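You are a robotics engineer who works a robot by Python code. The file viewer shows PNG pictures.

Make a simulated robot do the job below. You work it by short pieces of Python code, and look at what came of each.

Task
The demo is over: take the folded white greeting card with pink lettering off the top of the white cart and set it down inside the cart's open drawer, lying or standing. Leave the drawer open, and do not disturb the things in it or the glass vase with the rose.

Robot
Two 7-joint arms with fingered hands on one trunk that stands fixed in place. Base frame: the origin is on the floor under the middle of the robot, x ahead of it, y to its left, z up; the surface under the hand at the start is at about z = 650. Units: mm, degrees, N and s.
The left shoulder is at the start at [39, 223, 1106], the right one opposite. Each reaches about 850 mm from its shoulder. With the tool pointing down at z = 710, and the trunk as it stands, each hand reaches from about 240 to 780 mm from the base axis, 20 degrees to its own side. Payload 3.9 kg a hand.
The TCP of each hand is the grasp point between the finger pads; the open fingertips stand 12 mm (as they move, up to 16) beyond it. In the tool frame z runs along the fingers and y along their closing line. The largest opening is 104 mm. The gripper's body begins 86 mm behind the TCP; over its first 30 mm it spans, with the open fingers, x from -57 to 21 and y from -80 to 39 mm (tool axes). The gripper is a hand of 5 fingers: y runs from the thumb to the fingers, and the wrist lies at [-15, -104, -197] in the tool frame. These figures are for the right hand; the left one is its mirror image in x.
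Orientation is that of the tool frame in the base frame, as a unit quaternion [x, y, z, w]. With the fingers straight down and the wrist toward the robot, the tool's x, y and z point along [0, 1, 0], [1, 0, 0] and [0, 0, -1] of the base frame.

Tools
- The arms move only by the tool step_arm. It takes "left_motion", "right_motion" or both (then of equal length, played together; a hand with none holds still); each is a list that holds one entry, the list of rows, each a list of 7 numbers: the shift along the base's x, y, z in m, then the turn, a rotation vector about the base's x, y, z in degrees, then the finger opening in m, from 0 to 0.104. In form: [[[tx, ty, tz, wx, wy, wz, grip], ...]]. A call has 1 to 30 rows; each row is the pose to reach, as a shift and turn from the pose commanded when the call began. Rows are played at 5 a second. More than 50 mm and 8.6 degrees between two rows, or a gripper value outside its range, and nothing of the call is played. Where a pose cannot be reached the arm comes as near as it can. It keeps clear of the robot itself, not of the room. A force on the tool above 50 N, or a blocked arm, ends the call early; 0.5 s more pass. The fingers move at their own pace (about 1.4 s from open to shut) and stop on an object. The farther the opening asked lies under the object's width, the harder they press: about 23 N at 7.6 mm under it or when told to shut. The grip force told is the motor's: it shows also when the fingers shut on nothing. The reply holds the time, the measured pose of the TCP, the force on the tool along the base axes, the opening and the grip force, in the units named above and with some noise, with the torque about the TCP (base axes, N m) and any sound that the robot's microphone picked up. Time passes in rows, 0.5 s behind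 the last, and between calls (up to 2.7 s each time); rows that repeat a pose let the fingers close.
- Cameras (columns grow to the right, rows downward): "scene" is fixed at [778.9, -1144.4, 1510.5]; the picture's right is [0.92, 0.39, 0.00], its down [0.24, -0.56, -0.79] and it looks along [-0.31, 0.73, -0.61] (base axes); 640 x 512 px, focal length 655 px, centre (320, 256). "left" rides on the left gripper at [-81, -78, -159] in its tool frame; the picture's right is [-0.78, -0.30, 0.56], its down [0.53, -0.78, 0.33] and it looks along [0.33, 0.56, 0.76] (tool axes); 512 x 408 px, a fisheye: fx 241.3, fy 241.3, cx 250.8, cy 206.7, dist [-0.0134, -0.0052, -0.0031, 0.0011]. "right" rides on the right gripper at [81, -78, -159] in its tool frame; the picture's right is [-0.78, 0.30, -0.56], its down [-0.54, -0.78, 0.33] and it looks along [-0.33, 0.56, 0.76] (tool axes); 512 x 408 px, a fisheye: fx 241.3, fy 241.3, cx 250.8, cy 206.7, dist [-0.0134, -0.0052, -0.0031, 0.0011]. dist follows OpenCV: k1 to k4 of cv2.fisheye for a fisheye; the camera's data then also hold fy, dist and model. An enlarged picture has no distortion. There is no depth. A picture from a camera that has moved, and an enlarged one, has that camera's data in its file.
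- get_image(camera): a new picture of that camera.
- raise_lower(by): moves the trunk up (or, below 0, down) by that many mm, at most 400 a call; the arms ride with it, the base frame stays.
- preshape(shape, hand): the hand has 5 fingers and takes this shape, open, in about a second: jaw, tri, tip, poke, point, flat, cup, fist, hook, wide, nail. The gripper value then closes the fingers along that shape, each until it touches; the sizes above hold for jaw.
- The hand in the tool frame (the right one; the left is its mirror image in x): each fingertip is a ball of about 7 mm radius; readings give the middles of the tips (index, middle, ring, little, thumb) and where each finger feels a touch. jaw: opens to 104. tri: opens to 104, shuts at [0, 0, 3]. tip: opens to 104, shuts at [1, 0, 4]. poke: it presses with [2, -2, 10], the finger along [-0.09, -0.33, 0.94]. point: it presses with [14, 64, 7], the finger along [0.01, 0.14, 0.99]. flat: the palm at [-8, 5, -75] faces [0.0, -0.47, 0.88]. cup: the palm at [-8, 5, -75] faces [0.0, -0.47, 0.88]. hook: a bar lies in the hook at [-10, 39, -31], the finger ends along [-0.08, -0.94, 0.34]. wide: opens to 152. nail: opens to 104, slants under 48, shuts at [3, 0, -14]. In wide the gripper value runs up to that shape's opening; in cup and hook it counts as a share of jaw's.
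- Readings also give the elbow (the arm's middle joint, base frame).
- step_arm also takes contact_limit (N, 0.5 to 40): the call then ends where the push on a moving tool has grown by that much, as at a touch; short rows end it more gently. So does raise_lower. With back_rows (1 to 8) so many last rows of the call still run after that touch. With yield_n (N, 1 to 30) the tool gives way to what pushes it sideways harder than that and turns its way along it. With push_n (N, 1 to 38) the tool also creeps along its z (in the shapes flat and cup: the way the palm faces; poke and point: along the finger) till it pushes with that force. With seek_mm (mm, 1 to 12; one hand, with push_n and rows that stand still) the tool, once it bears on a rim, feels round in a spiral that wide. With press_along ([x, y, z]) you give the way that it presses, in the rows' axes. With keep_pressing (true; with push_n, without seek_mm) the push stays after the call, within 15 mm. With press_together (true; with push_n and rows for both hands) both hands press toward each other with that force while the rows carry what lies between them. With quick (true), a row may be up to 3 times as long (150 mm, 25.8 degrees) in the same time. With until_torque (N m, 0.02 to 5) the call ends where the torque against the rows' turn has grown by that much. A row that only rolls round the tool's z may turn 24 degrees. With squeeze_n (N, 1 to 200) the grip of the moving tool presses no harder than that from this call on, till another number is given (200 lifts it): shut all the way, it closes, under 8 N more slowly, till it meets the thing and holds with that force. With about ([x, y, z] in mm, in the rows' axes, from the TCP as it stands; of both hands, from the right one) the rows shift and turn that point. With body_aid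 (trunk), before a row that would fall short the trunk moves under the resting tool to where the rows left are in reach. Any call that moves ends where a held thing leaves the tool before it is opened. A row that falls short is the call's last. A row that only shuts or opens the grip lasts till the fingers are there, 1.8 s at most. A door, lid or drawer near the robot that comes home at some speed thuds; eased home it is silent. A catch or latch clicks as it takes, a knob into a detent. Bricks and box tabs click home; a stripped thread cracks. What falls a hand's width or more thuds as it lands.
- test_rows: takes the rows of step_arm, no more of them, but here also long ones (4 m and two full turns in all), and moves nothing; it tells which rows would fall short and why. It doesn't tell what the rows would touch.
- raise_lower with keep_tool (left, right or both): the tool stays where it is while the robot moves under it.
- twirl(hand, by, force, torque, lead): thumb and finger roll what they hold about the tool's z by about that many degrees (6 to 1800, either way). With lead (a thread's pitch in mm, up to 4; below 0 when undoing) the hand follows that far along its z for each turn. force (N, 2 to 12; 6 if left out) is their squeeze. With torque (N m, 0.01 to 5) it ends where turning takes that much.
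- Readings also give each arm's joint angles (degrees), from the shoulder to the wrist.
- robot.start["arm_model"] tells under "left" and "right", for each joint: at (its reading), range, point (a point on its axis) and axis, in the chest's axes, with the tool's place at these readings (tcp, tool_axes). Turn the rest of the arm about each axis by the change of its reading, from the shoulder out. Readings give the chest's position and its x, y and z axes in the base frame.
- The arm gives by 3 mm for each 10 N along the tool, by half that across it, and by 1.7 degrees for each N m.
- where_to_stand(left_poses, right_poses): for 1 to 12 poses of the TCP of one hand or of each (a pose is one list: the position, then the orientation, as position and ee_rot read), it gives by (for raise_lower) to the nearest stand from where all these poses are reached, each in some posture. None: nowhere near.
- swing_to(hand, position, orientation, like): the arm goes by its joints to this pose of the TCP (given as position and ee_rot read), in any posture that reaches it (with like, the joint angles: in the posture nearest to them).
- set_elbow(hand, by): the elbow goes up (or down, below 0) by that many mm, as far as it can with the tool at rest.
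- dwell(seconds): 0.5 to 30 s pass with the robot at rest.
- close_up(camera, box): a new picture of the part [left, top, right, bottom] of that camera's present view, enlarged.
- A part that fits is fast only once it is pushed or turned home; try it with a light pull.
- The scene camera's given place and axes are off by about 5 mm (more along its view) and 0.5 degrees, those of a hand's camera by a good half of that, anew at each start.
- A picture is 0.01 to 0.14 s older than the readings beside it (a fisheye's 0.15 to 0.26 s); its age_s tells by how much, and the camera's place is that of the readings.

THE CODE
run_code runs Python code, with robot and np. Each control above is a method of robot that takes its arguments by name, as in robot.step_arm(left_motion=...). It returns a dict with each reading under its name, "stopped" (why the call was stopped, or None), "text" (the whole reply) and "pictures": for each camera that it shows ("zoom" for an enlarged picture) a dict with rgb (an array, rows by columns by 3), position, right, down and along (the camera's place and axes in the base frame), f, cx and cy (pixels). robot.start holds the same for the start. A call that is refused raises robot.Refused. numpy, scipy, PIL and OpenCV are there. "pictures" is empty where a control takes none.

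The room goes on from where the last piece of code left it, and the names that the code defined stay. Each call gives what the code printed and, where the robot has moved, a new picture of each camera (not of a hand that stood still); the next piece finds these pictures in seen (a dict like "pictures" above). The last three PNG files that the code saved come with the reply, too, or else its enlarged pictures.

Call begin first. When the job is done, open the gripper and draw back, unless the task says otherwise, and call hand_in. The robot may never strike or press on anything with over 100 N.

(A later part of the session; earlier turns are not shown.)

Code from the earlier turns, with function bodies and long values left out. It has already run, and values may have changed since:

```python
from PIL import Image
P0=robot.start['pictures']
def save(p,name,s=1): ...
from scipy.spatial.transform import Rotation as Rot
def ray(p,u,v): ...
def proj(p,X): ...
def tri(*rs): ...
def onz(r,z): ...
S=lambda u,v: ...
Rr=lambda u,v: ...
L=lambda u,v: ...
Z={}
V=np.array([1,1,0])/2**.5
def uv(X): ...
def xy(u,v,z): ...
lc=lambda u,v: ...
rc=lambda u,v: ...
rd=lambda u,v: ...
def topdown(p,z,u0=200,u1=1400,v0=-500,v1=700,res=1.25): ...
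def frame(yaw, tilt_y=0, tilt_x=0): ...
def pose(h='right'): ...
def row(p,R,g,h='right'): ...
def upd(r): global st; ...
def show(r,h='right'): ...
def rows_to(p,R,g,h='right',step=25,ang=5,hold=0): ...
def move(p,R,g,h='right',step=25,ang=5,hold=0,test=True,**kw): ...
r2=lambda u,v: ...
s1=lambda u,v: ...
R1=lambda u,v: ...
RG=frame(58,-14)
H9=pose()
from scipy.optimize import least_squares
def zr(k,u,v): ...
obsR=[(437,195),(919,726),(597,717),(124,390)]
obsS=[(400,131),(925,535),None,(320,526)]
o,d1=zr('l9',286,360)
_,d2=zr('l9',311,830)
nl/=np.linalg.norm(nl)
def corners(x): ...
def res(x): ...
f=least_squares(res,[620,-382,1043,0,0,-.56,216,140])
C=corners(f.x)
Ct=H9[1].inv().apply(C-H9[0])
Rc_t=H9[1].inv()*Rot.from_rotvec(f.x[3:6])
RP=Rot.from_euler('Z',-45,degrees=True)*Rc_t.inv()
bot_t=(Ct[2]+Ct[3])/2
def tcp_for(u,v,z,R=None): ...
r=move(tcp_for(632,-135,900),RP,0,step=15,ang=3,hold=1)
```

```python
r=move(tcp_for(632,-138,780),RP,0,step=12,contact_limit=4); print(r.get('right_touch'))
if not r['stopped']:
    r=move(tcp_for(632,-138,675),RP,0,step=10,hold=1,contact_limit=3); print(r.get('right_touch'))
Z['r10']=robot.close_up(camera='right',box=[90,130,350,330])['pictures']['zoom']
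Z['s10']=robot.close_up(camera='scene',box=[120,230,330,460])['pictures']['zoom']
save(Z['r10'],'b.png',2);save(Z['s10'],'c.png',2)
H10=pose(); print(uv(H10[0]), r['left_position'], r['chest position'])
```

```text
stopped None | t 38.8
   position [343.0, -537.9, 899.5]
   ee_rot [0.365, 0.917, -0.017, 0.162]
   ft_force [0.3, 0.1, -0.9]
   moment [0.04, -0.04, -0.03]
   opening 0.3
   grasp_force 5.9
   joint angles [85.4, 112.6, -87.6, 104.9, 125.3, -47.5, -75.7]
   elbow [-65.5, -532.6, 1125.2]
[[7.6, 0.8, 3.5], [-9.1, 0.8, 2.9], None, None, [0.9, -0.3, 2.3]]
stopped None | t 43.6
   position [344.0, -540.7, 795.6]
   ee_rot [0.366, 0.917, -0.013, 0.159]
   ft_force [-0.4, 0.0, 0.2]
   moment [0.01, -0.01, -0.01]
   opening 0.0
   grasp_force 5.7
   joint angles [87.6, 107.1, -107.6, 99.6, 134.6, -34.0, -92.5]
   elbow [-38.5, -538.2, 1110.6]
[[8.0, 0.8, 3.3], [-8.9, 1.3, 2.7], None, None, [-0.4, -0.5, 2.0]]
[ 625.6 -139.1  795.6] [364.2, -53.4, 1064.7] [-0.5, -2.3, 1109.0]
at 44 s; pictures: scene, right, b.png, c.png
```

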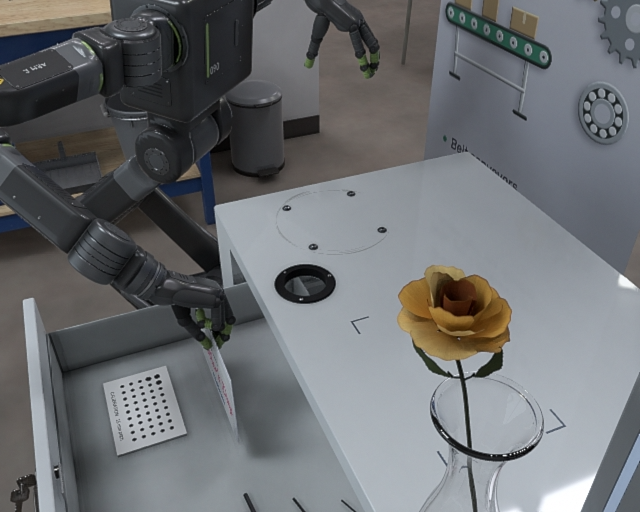

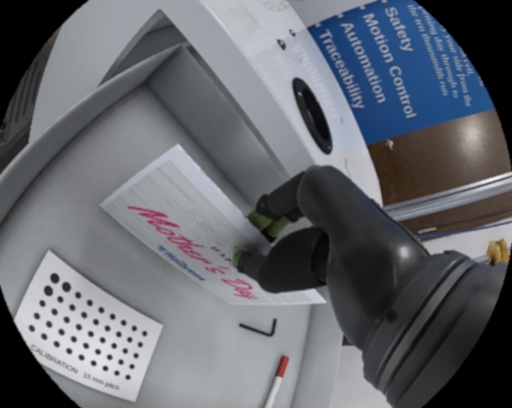

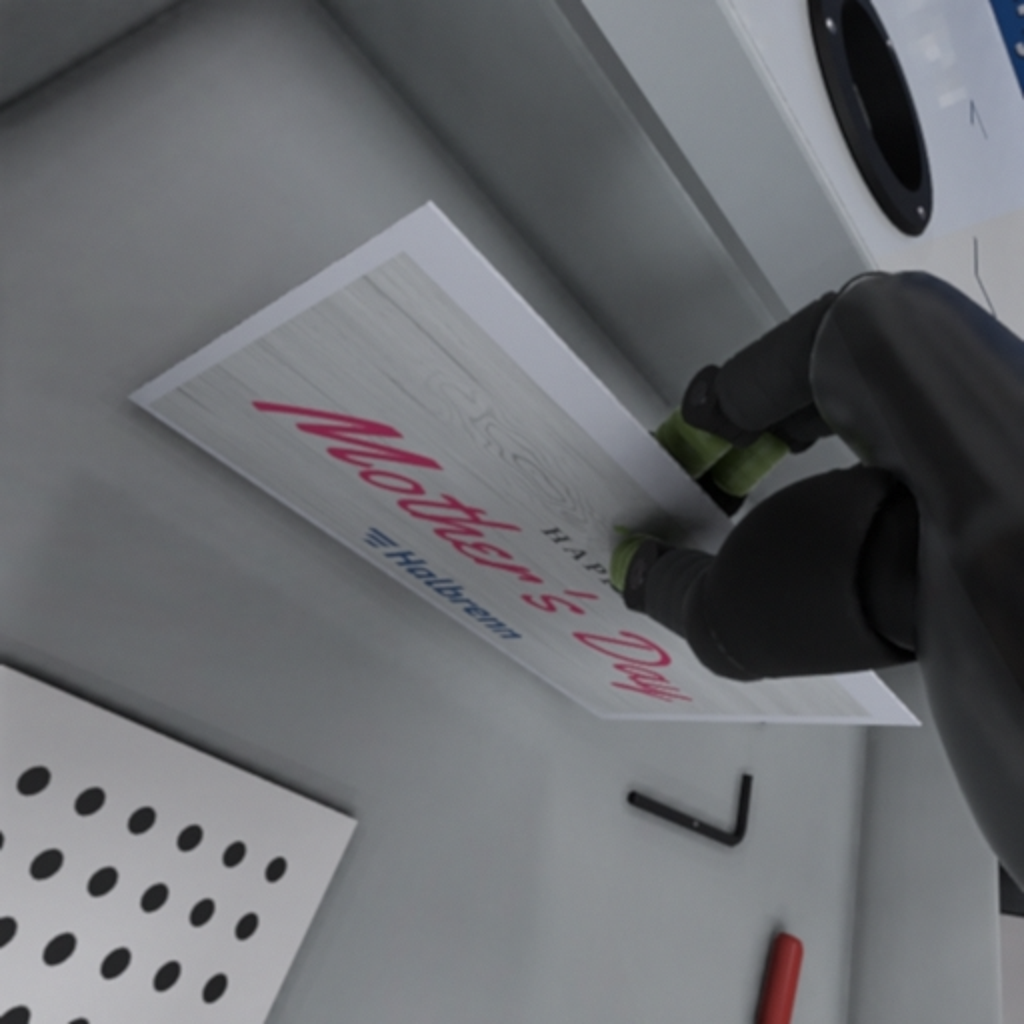

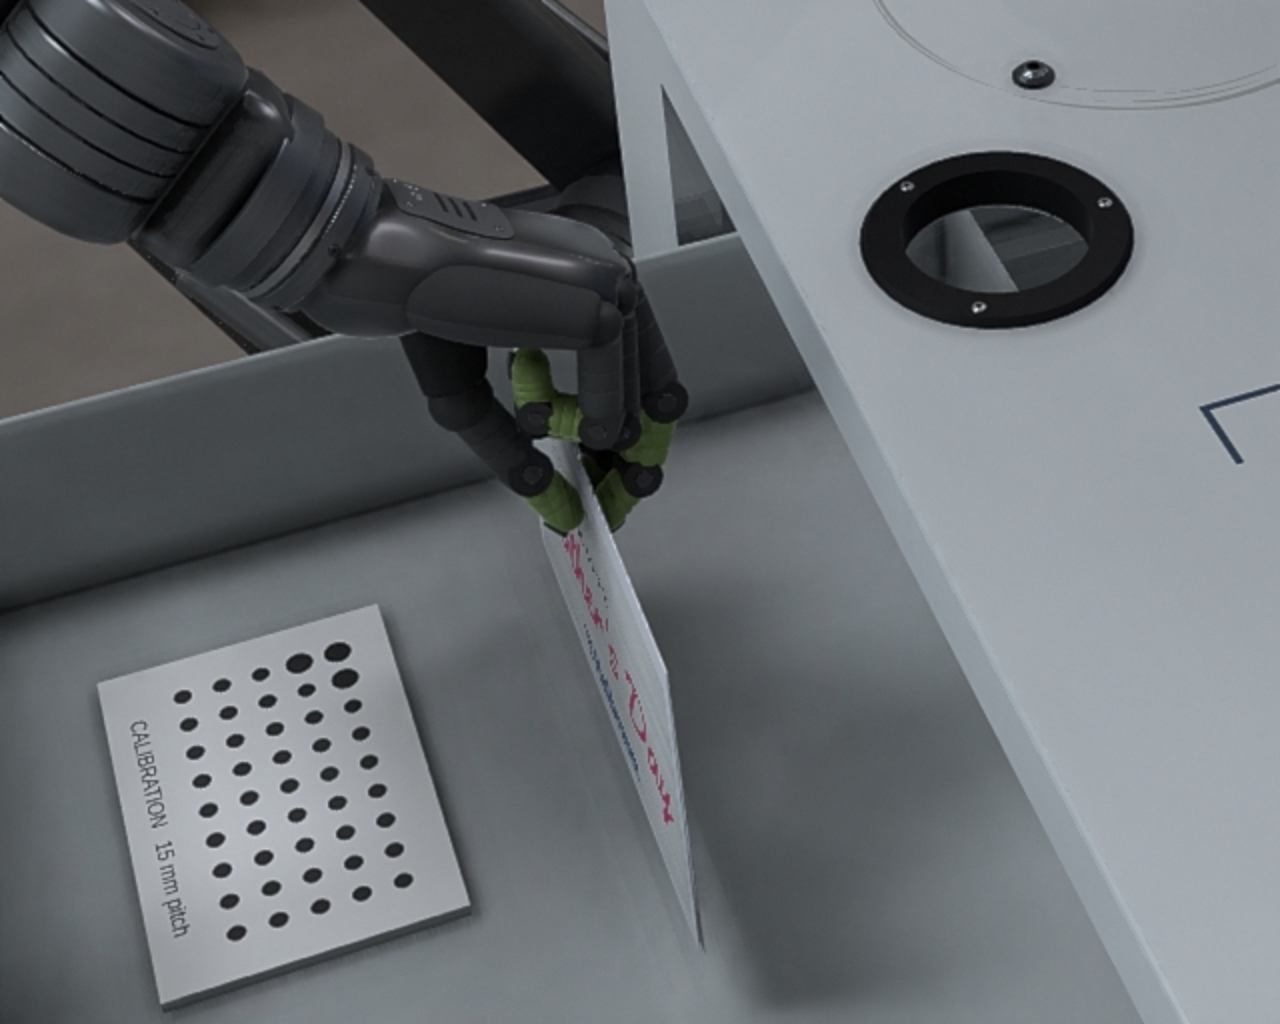

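```python
obsR=[(431,200),(922,725),(602,718),(128,398)]; obsS=[None,(666,671),(704,951),(541,535)]
for a,b in zip(obsR,obsS):
    if b: X,e=tri(zr('r10',*a),zr('s10',*b)); print(uv(X),e)
def res2(x):
    C=corners(x); e=[]
    for c,a,b in zip(C,obsR,obsS):
        oo,dd=zr('r10',*a); e+=list(np.cross(c-oo,dd))
        if b: oo,dd=zr('s10',*b); e+=list(.15*np.cross(c-oo,dd))
    n=Rot.from_rotvec(x[3:6]).apply([0,1,0]); e.append((H10[0]-x[:3])@n)
    return e
f=least_squares(res2,[*xy(632,-138,818),0,0,-.78,216,140]); print(f.x.round(2),np.round(f.fun,1))
C=corners(f.x); print([uv(c) for c in C]); print(Rot.from_rotvec(f.x[3:6]).as_euler('ZYX',degrees=True))
print('plate corner',tri(zr('r10',357,820),zr('s10',470,906)), 'bottom',tri(zr('r10',357,820),zr('s10',470,914)))
dots=[(34,780),(90,801),(142,820),(190,837),(234,853),(275,869)]
for z in (640,645,650,655):
    P=[onz(zr('r10',*d),z) for d in dots]; print(z,np.linalg.norm(P[-1]-P[0])/5, uv(P[-1]))
c=onz(zr('s10',470,906),647); print([ (z,(proj(Z['s10'],[c[0],c[1],z])*2+.5).round(1)) for z in (647,643,640)])
```

```text
[ 745.1 -139.2  822. ] [0.6, 0.6]
[ 745.3 -138.6  680.8] [0.0, 0.0]
[ 527.8 -139.4  676.7] [1.3, 1.3]
[ 3.5074e+02 -5.4729e+02  8.2181e+02 -0.0000e+00 -1.0000e-02 -7.8000e-01
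  2.1810e+02  1.4203e+02] [ 0.3 -0.1  0.2  0.   0.2 -0.1 -0.2 -0.1  0.1  0.1 -0.1  0.1  0.  -0.
 -0.  -0.2 -0.  -0.1 -0.4 -0.1  0.2 -0.1]
[array([ 526. , -139. ,  820.8]), array([ 744. , -138.9,  822.8]), array([ 745.3, -138.8,  680.7]), array([ 527.2, -138.9,  678.8])]
[-44.96923334  -0.50477256   0.06238472]
plate corner (array([ 330.5, -621. ,  651. ]), [0.7, 0.7]) bottom (array([ 331.4, -622.2,  648.6]), [1.1, 1.1])
640 15.853340342022559 [ 659.  -224.9  640. ]
645 15.55637489905666 [ 656.2 -225.1  645. ]
650 15.259370891357216 [ 653.4 -225.3  650. ]
655 14.990690444405828 [ 650.6 -225.5  655. ]
[(647, array([470. , 905.8])), (643, array([471.4, 912.8])), (640, array([472.4, 918. ]))]
at 44 s; pictures: none, as the robot has not moved
```

```python
r=upd(robot.step_arm(right_motion=[[[0,0,-z/1000,0,0,0,0] for z in (4,8,12,16,20,22,22)]],contact_limit=3)); show(r)
if not r['stopped']:
    r=upd(robot.step_arm(right_motion=[[[0,0,-z/1000,0,0,0,0] for z in np.arange(.7,16.5,.7)]],contact_limit=1.5)); show(r)
r=upd(robot.dwell(seconds=1)); print(r['right_position'],r.get('right_mean force'),r['right_ft_force'],r.get('right_touch'))
Z['r11']=robot.close_up(camera='right',box=[90,130,350,330])['pictures']['zoom']
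Z['s11']=robot.close_up(camera='scene',box=[160,310,290,470])['pictures']['zoom']
save(Z['r11'],'b.png',2);save(Z['s11'],'c.png',2)
```

```text
stopped None | t 45.3
   position [344.8, -540.2, 774.5]
   ee_rot [0.365, 0.917, -0.013, 0.159]
   ft_force [-0.2, -0.4, -0.2]
   moment [-0.03, 0.03, 0.02]
   opening 0.1
   grasp_force 5.8
   joint angles [89.1, 105.5, -112.5, 97.9, 138.2, -31.5, -97.3]
   elbow [-33.1, -544.8, 1105.5]
stopped stopped in row 18 (right hand): the force on the tool changed by as much as was asked; the commanded pose now lies on the row's line, as far along as the tool got | t 49.4
   position [345.4, -540.9, 764.4]
   ee_rot [0.365, 0.917, -0.013, 0.159]
   ft_force [0.8, 0.1, 1.8]
   moment [0.02, 0.0, 0.0]
   opening 0.5
   grasp_force 5.9
   joint angles [90.0, 104.5, -115.2, 97.0, 140.4, -30.4, -99.8]
   elbow [-25.3, -546.0, 1101.9]
[345.0, -541.0, 764.5] [0.22, -0.12, 1.39] [-0.7, -0.5, 0.8] [[7.6, 0.5, 2.5], [-7.8, 0.3, 2.9], None, None, [0.8, -0.9, 3.4]]
at 50 s; pictures: scene, right, b.png, c.png
```

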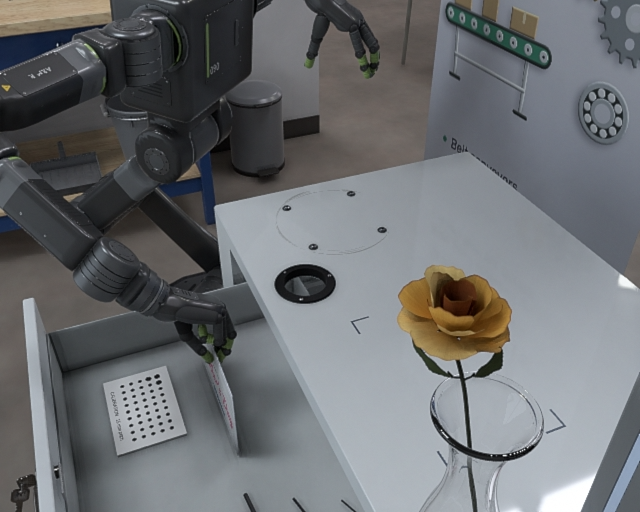

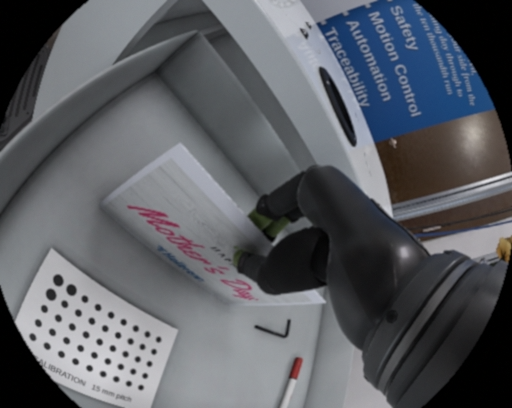

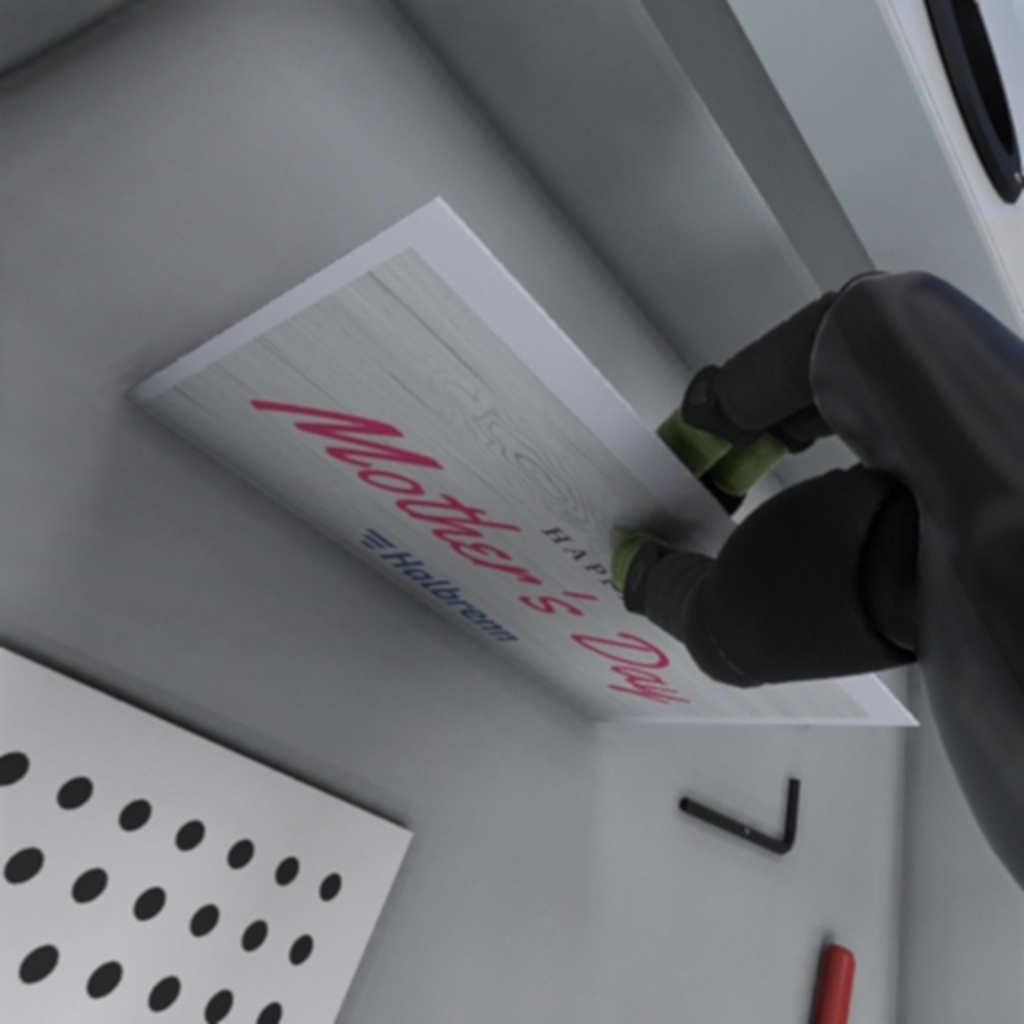

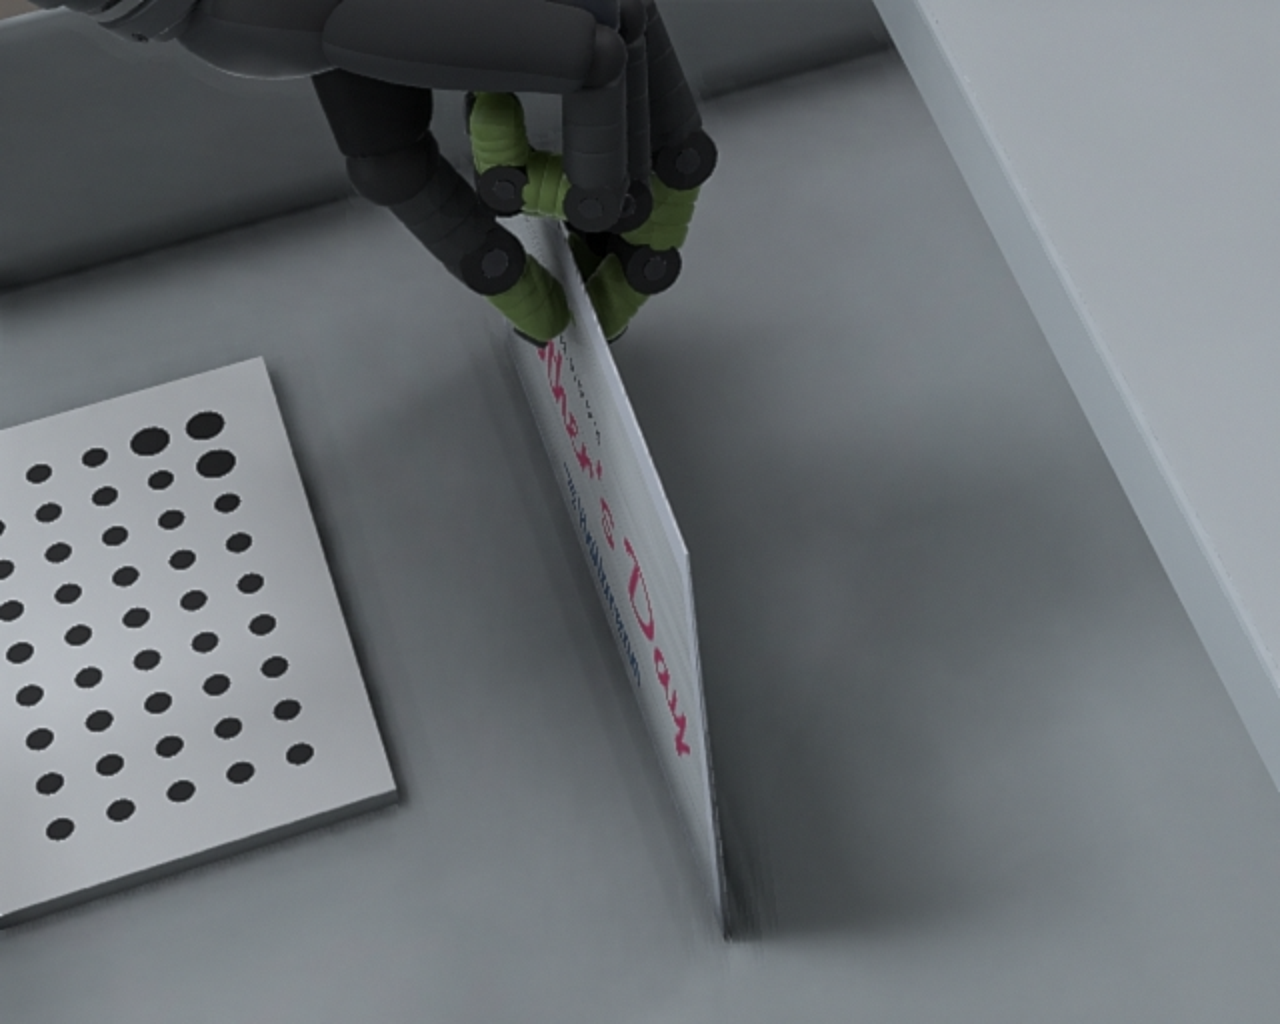

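```python
r=upd(robot.step_arm(right_motion=[[[0,0,z/1000,0,0,0,0] for z in (1,2,2,2,2)]])); print(r['right_position'],r.get('right_mean force'))
r=upd(robot.step_arm(right_motion=[[[0,0,0,0,0,0,g] for g in (.004,.005,.006,.006,.006,.006)]])); show(r); print(r.get('right_touch'),r['right_fingertips'],r.get('right_mean force'))
Z['s12']=robot.close_up(camera='scene',box=[160,310,290,470])['pictures']['zoom']
save(Z['s12'],'c.png',2)
```

```text
[343.6, -539.7, 766.6] [0.14, -0.03, 0.13]
stopped None | t 53.0
   position [345.6, -538.9, 765.9]
   ee_rot [0.365, 0.917, -0.014, 0.159]
   ft_force [-0.5, -0.4, -0.2]
   moment [0.0, -0.04, -0.02]
   opening 4.8
   grasp_force 0.1
   joint angles [89.7, 104.7, -114.7, 97.3, 139.9, -30.4, -99.3]
   elbow [-26.2, -547.0, 1102.2]
None [[8.8, 9.2, 4.2], [-7.3, 9.7, 3.4], [-25.0, -4.3, -64.8], [-36.7, -7.2, -69.8], [0.4, -9.1, 2.5]] [-0.08, -0.02, -0.51]
at 53 s; pictures: scene, right, c.png
```

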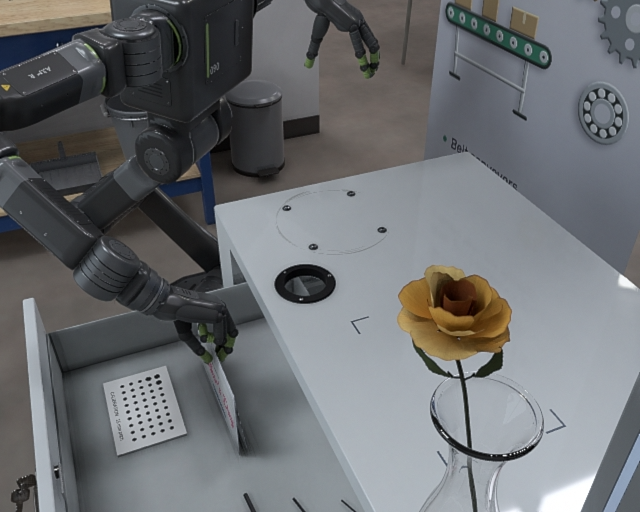

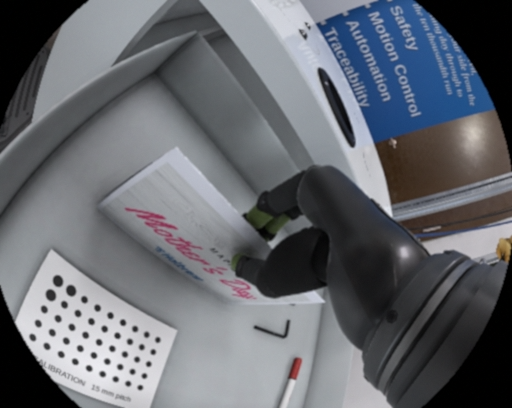

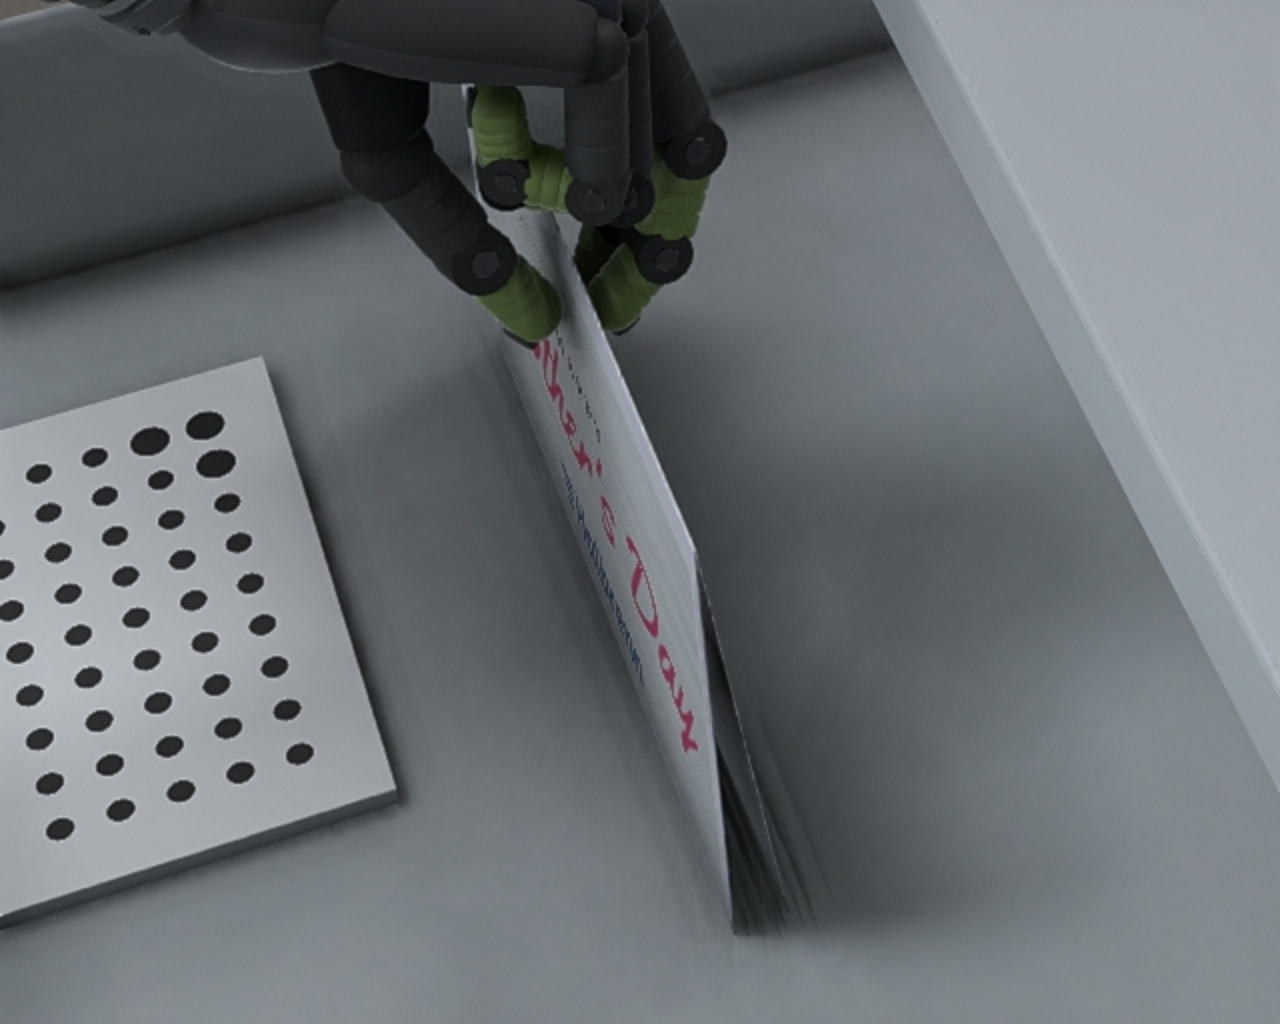

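```python
r=upd(robot.step_arm(right_motion=[[[0,0,0,0,0,0,g] for g in (.0095,.0105,.0115,.012,.012,.012)]])); print(r['right_opening'],r.get('right_touch'),r.get('right_mean force'))
Z['s13']=robot.close_up(camera='scene',box=[160,310,290,470])['pictures']['zoom']
r=upd(robot.step_arm(right_motion=[[[0,0,0,0,0,0,g] for g in (.0155,.017,.018,.019,.019,.019)]])); print(r['right_opening'],r.get('right_touch'),r.get('right_mean force'))
Z['s14']=robot.close_up(camera='scene',box=[160,310,290,470])['pictures']['zoom']
```

```text
11.7 None [0.16, -0.13, -0.04]
19.5 None [-0.08, -0.2, -0.16]
at 56 s; pictures: scene, right, 099_zoom.png, 101_zoom.png
```

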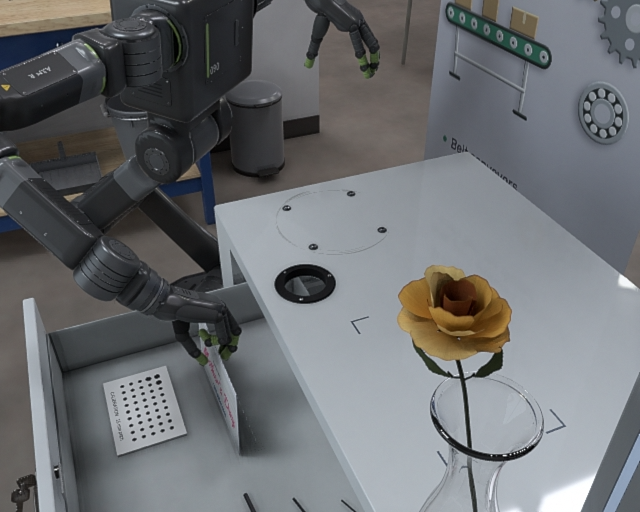

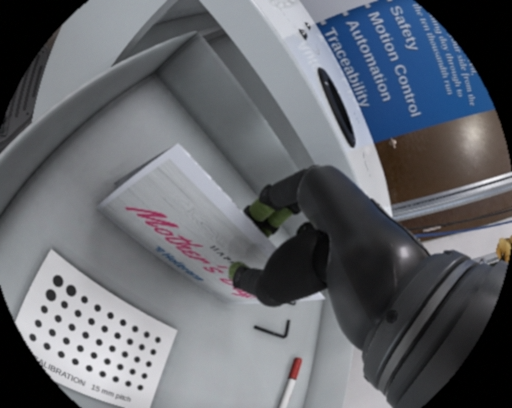

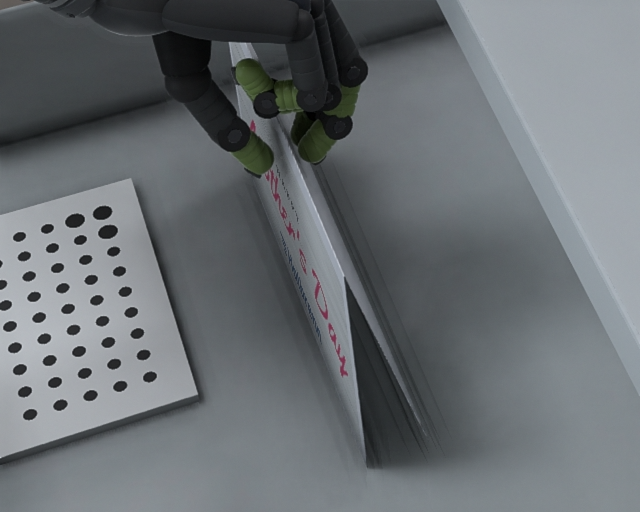

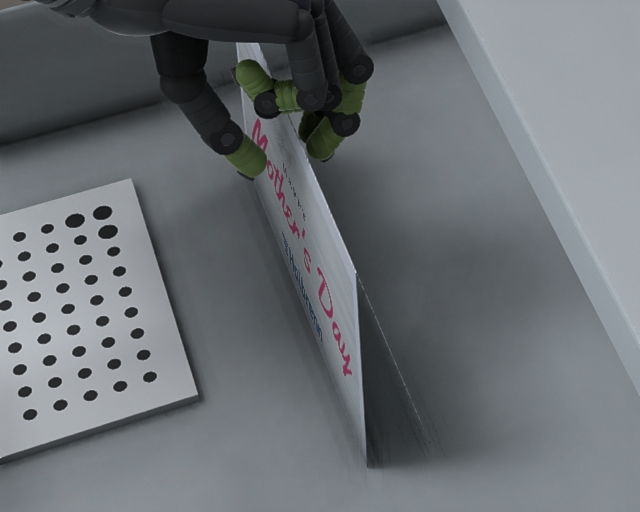

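```python
r=upd(robot.step_arm(right_motion=[[[0,0,0,0,0,0,g] for g in (.023,.026,.029,.032,.032,.032)]])); print(r['right_opening'],r.get('right_touch'),r.get('right_mean force'))
r=upd(robot.dwell(seconds=2))
Z['s15']=robot.close_up(camera='scene',box=[160,310,290,470])['pictures']['zoom']
Z['r15']=robot.close_up(camera='right',box=[90,130,350,330])['pictures']['zoom']
save(Z['r15'],'b.png',2);save(Z['s15'],'c.png',2)
```

```text
32.2 None [-0.07, 0.03, 0.04]
at 60 s; pictures: scene, right, b.png, c.png
```

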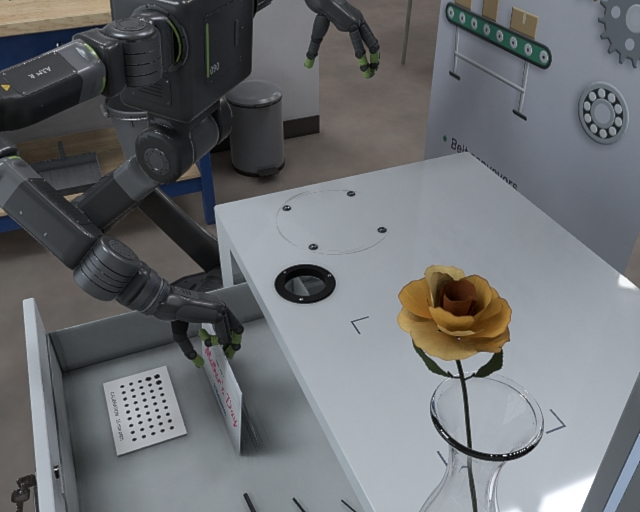

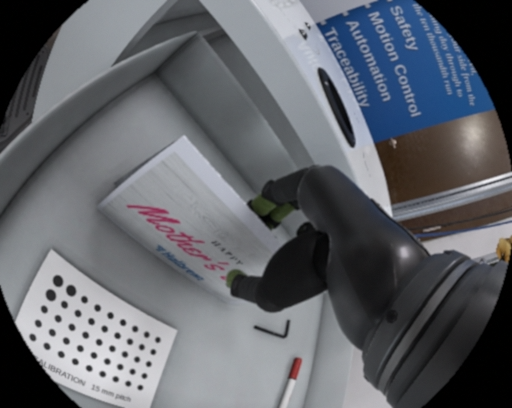

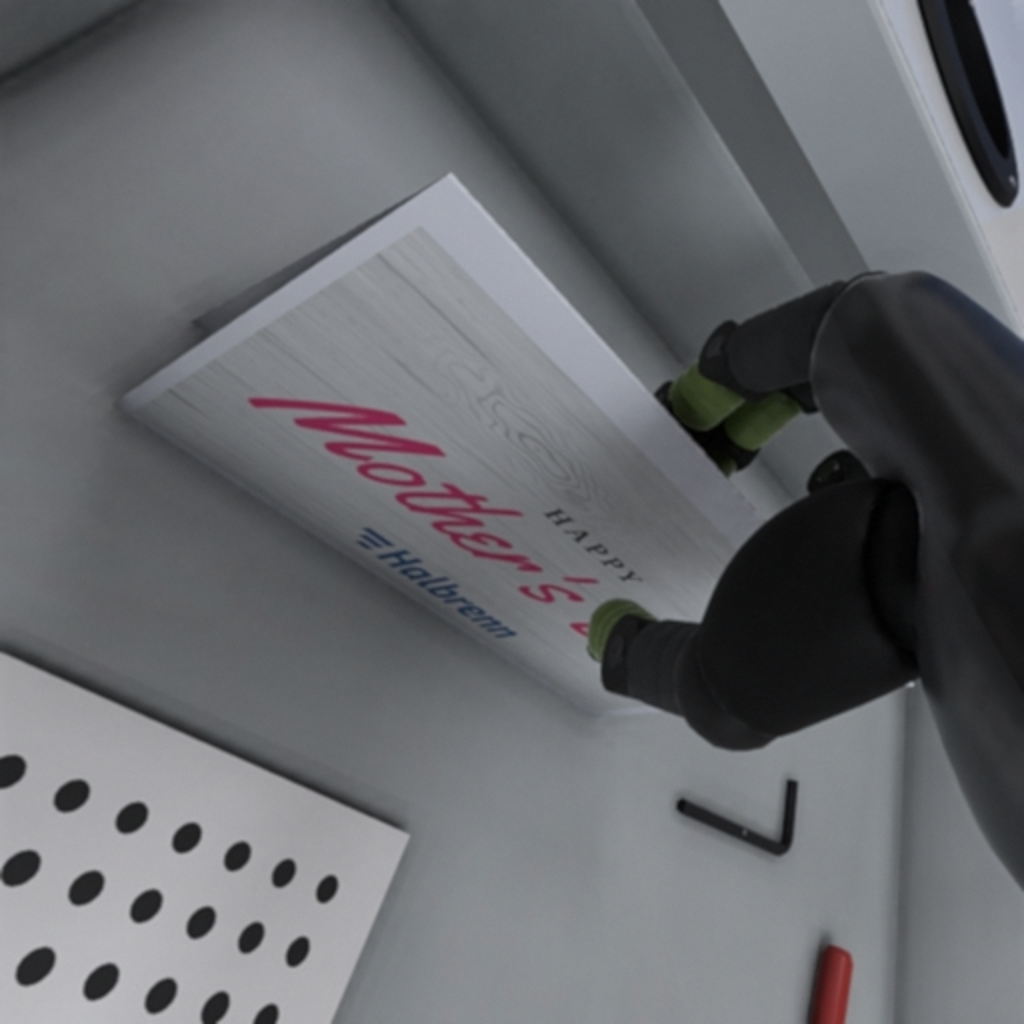

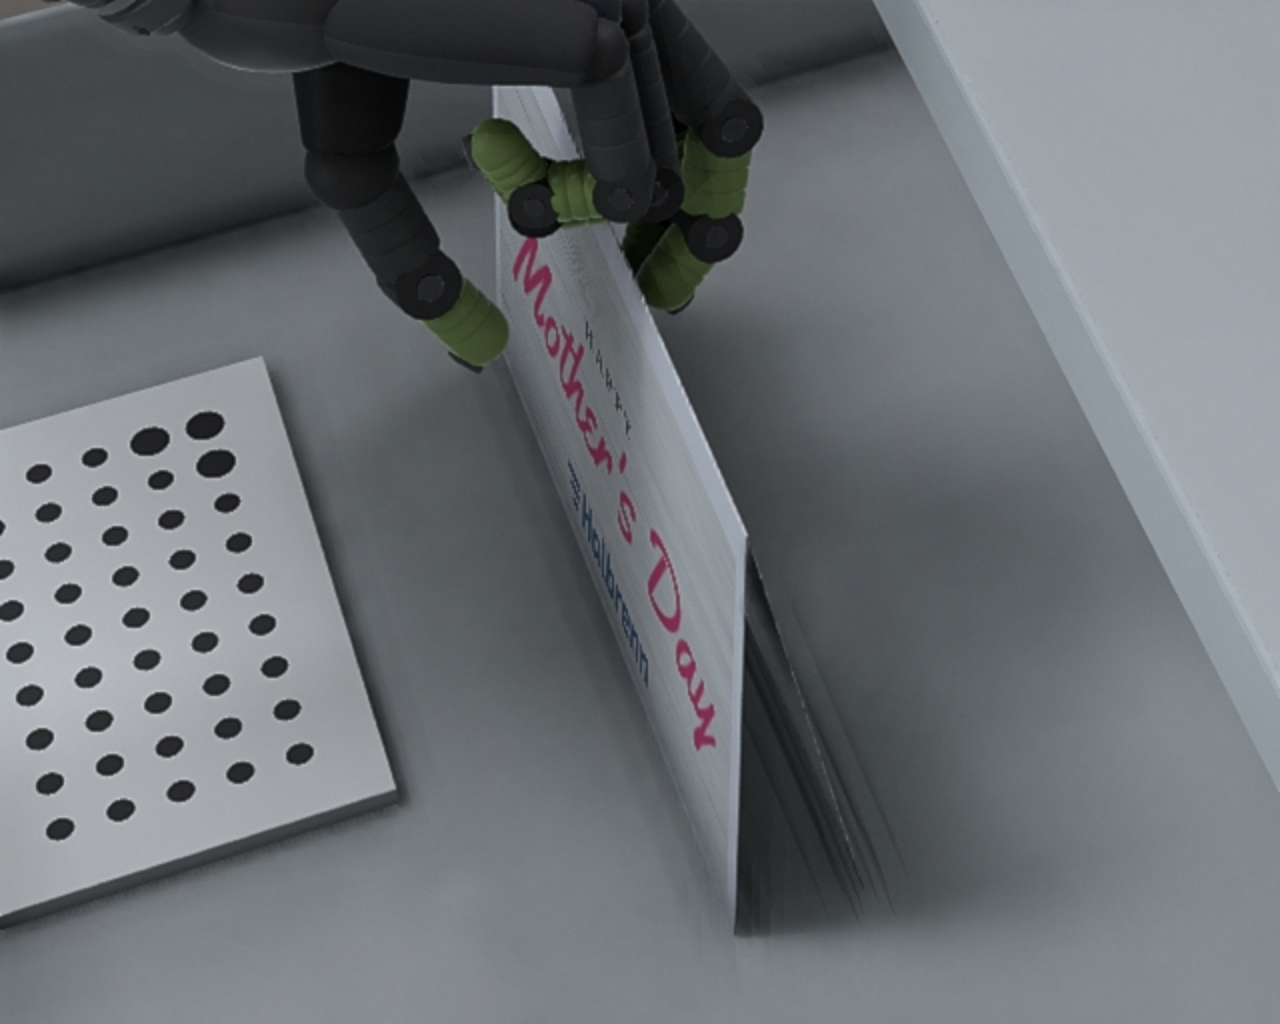

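```python
r=upd(robot.step_arm(right_motion=[[[0,0,0,0,0,0,float(g)] for g in list(np.arange(.036,.0521,.002))+[.052]*3]])); print(r['right_opening'],r.get('right_touch'),r.get('right_mean force'))
Z['s16']=robot.close_up(camera='scene',box=[160,310,290,470])['pictures']['zoom']
r=upd(robot.step_arm(right_motion=[[[0,0,0,0,0,0,float(g)] for g in list(np.arange(.056,.0661,.002))+[.066]*3]])); print(r['right_opening'],r.get('right_touch'),r.get('right_mean force'),r['right_fingertips'])
r=upd(robot.dwell(seconds=2))
Z['s17']=robot.close_up(camera='scene',box=[160,310,290,470])['pictures']['zoom']
Z['r17']=robot.close_up(camera='right',box=[90,110,350,330])['pictures']['zoom']
save(Z['s16'],'a.png',2);save(Z['r17'],'b.png',2);save(Z['s17'],'c.png',2)
```

```text
51.2 None [-0.02, -0.06, -0.18]
65.2 None [-0.22, -0.12, 0.07] [[9.6, 40.0, 3.9], [-7.8, 39.5, 4.3], [-24.4, -7.2, -55.4], [-37.0, -8.4, -62.1], [0.2, -40.2, 3.1]]
at 67 s; pictures: scene, right, a.png, b.png, c.png
```

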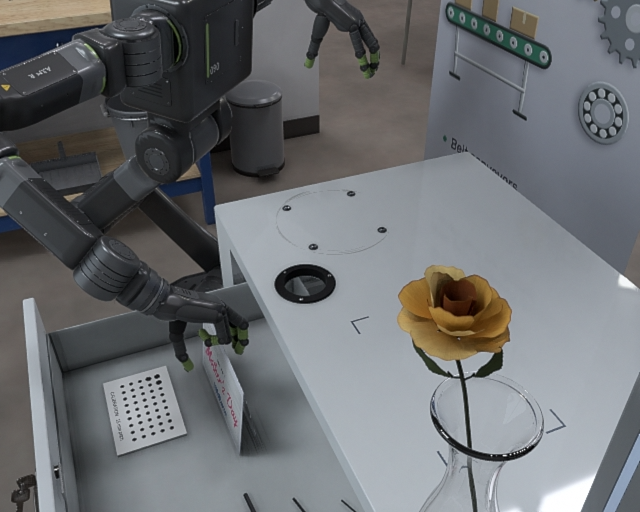

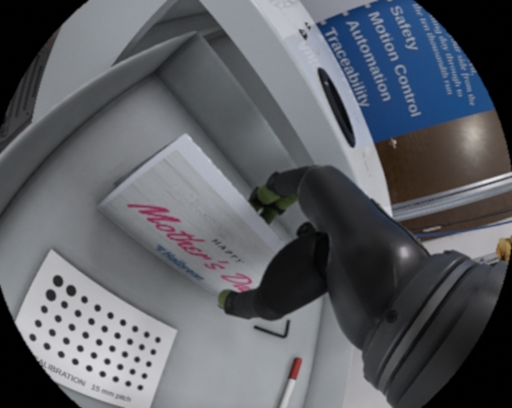

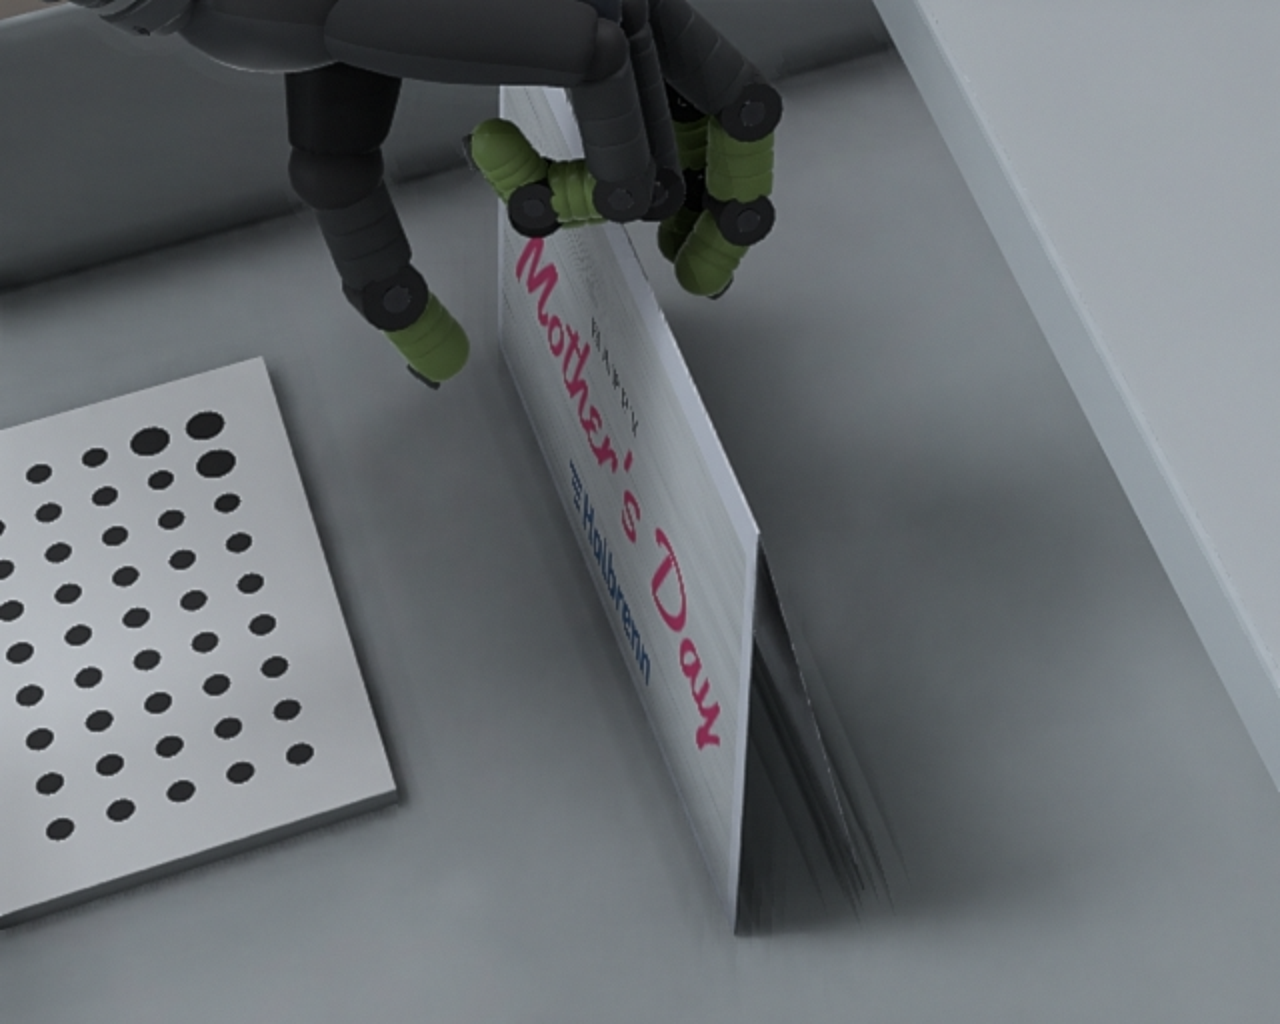

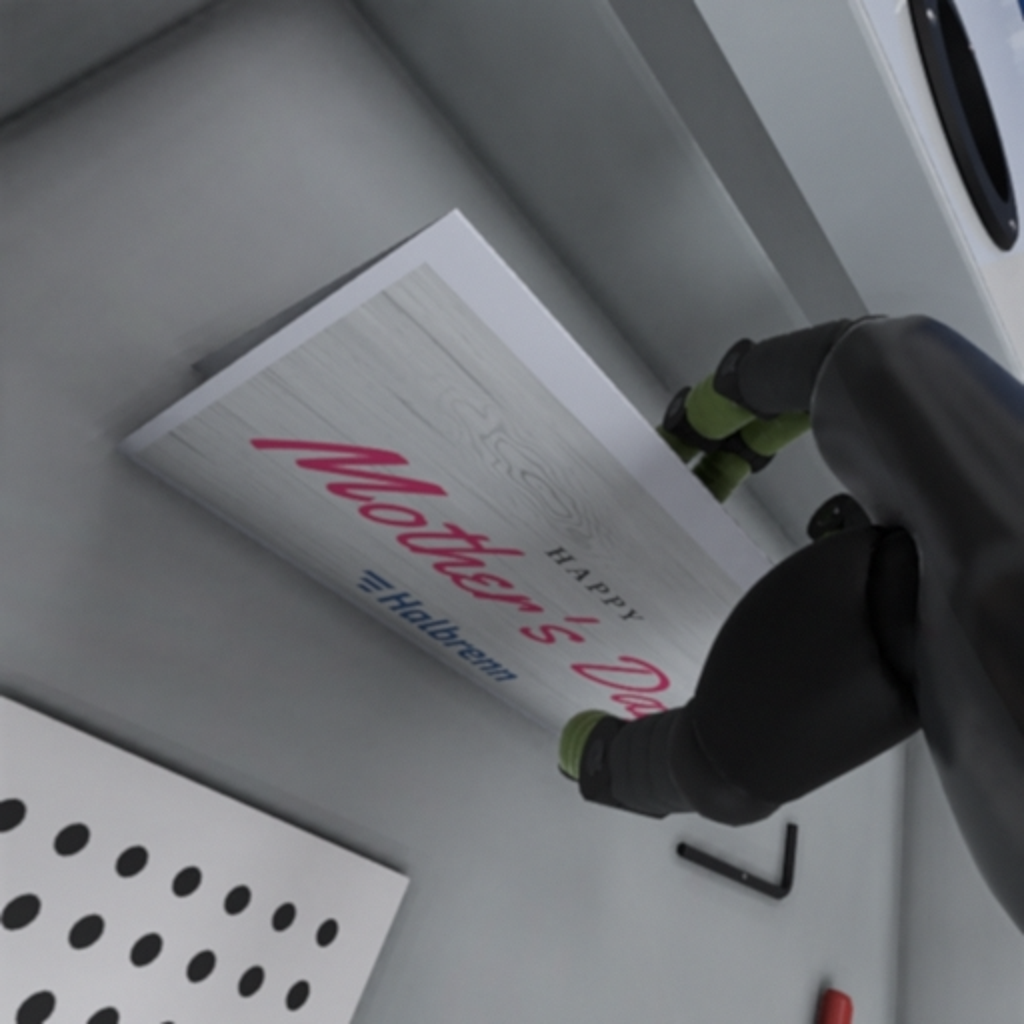

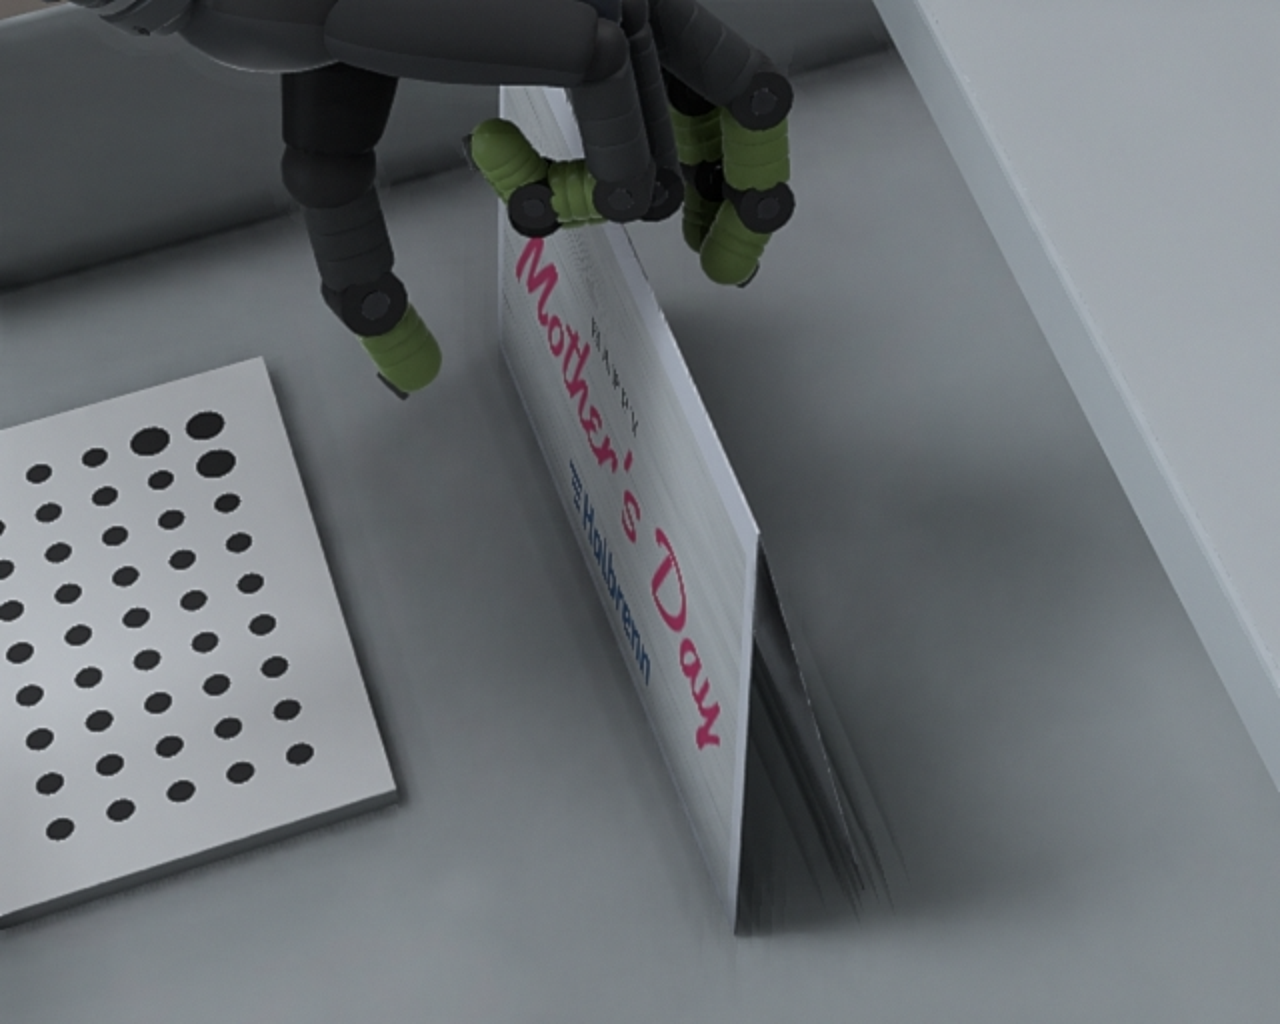

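```python
r=upd(robot.step_arm(right_motion=[[[0,0,z/1000,0,0,0,.066] for z in (4,9,15,22,30,40,50,60)]],contact_limit=4)); show(r)
assert not r['stopped']
p0,R0=pose()
r=move(p0+np.array([0,0,110])-20*V,R0,.066,step=15)
r=move([300,-600,1020],frame(45,-10),.104,step=15,ang=3,hold=3)
r=upd(robot.dwell(seconds=5))
pr=robot.get_image(camera='right')['pictures']['right']; ps=robot.get_image(camera='scene')['pictures']['scene']
Image.fromarray(topdown(pr,644,u0=350,u1=1200,v0=-480,v1=150,res=.8)).save('b.png')
a=np.asarray(P0['scene']['rgb']).astype(float); b=np.asarray(ps['rgb']).astype(float)
Image.fromarray(np.hstack([(a+b)/2,np.clip(abs(a-b)*3,0,255)]).astype(np.uint8)).save('a.png')
Z['s18']=robot.close_up(camera='scene',box=[10,280,370,512])['pictures']['zoom']; save(Z['s18'],'c.png',2)
```

```text
stopped None | t 69.5
   position [345.5, -541.8, 826.4]
   ee_rot [0.365, 0.917, -0.013, 0.16]
   ft_force [-1.2, 0.5, 0.1]
   moment [0.02, -0.01, 0.02]
   opening 65.2
   grasp_force 0.1
   joint angles [85.9, 109.0, -101.0, 101.4, 131.1, -37.7, -87.0]
   elbow [-45.9, -537.2, 1117.6]
stopped None | t 71.5
   position [329.7, -554.8, 937.2]
   ee_rot [0.366, 0.917, -0.013, 0.16]
   ft_force [0.7, -0.4, 0.2]
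   moment [-0.01, 0.01, 0.01]
   opening 65.2
   grasp_force 0.0
   joint angles [85.1, 114.6, -81.3, 102.4, 127.4, -54.9, -75.9]
   elbow [-77.2, -527.5, 1130.1]
stopped None | t 73.6
   position [300.7, -600.4, 1019.7]
   ee_rot [0.382, 0.92, -0.034, 0.08]
   ft_force [1.1, 0.3, -0.6]
   moment [0.0, 0.0, 0.0]
   opening 98.9
   grasp_force 0.1
   joint angles [81.1, 110.4, -61.6, 88.1, 124.2, -80.5, -67.2]
   elbow [-51.5, -538.1, 1137.6]
at 79 s; pictures: scene, right, b.png, a.png, c.png
```

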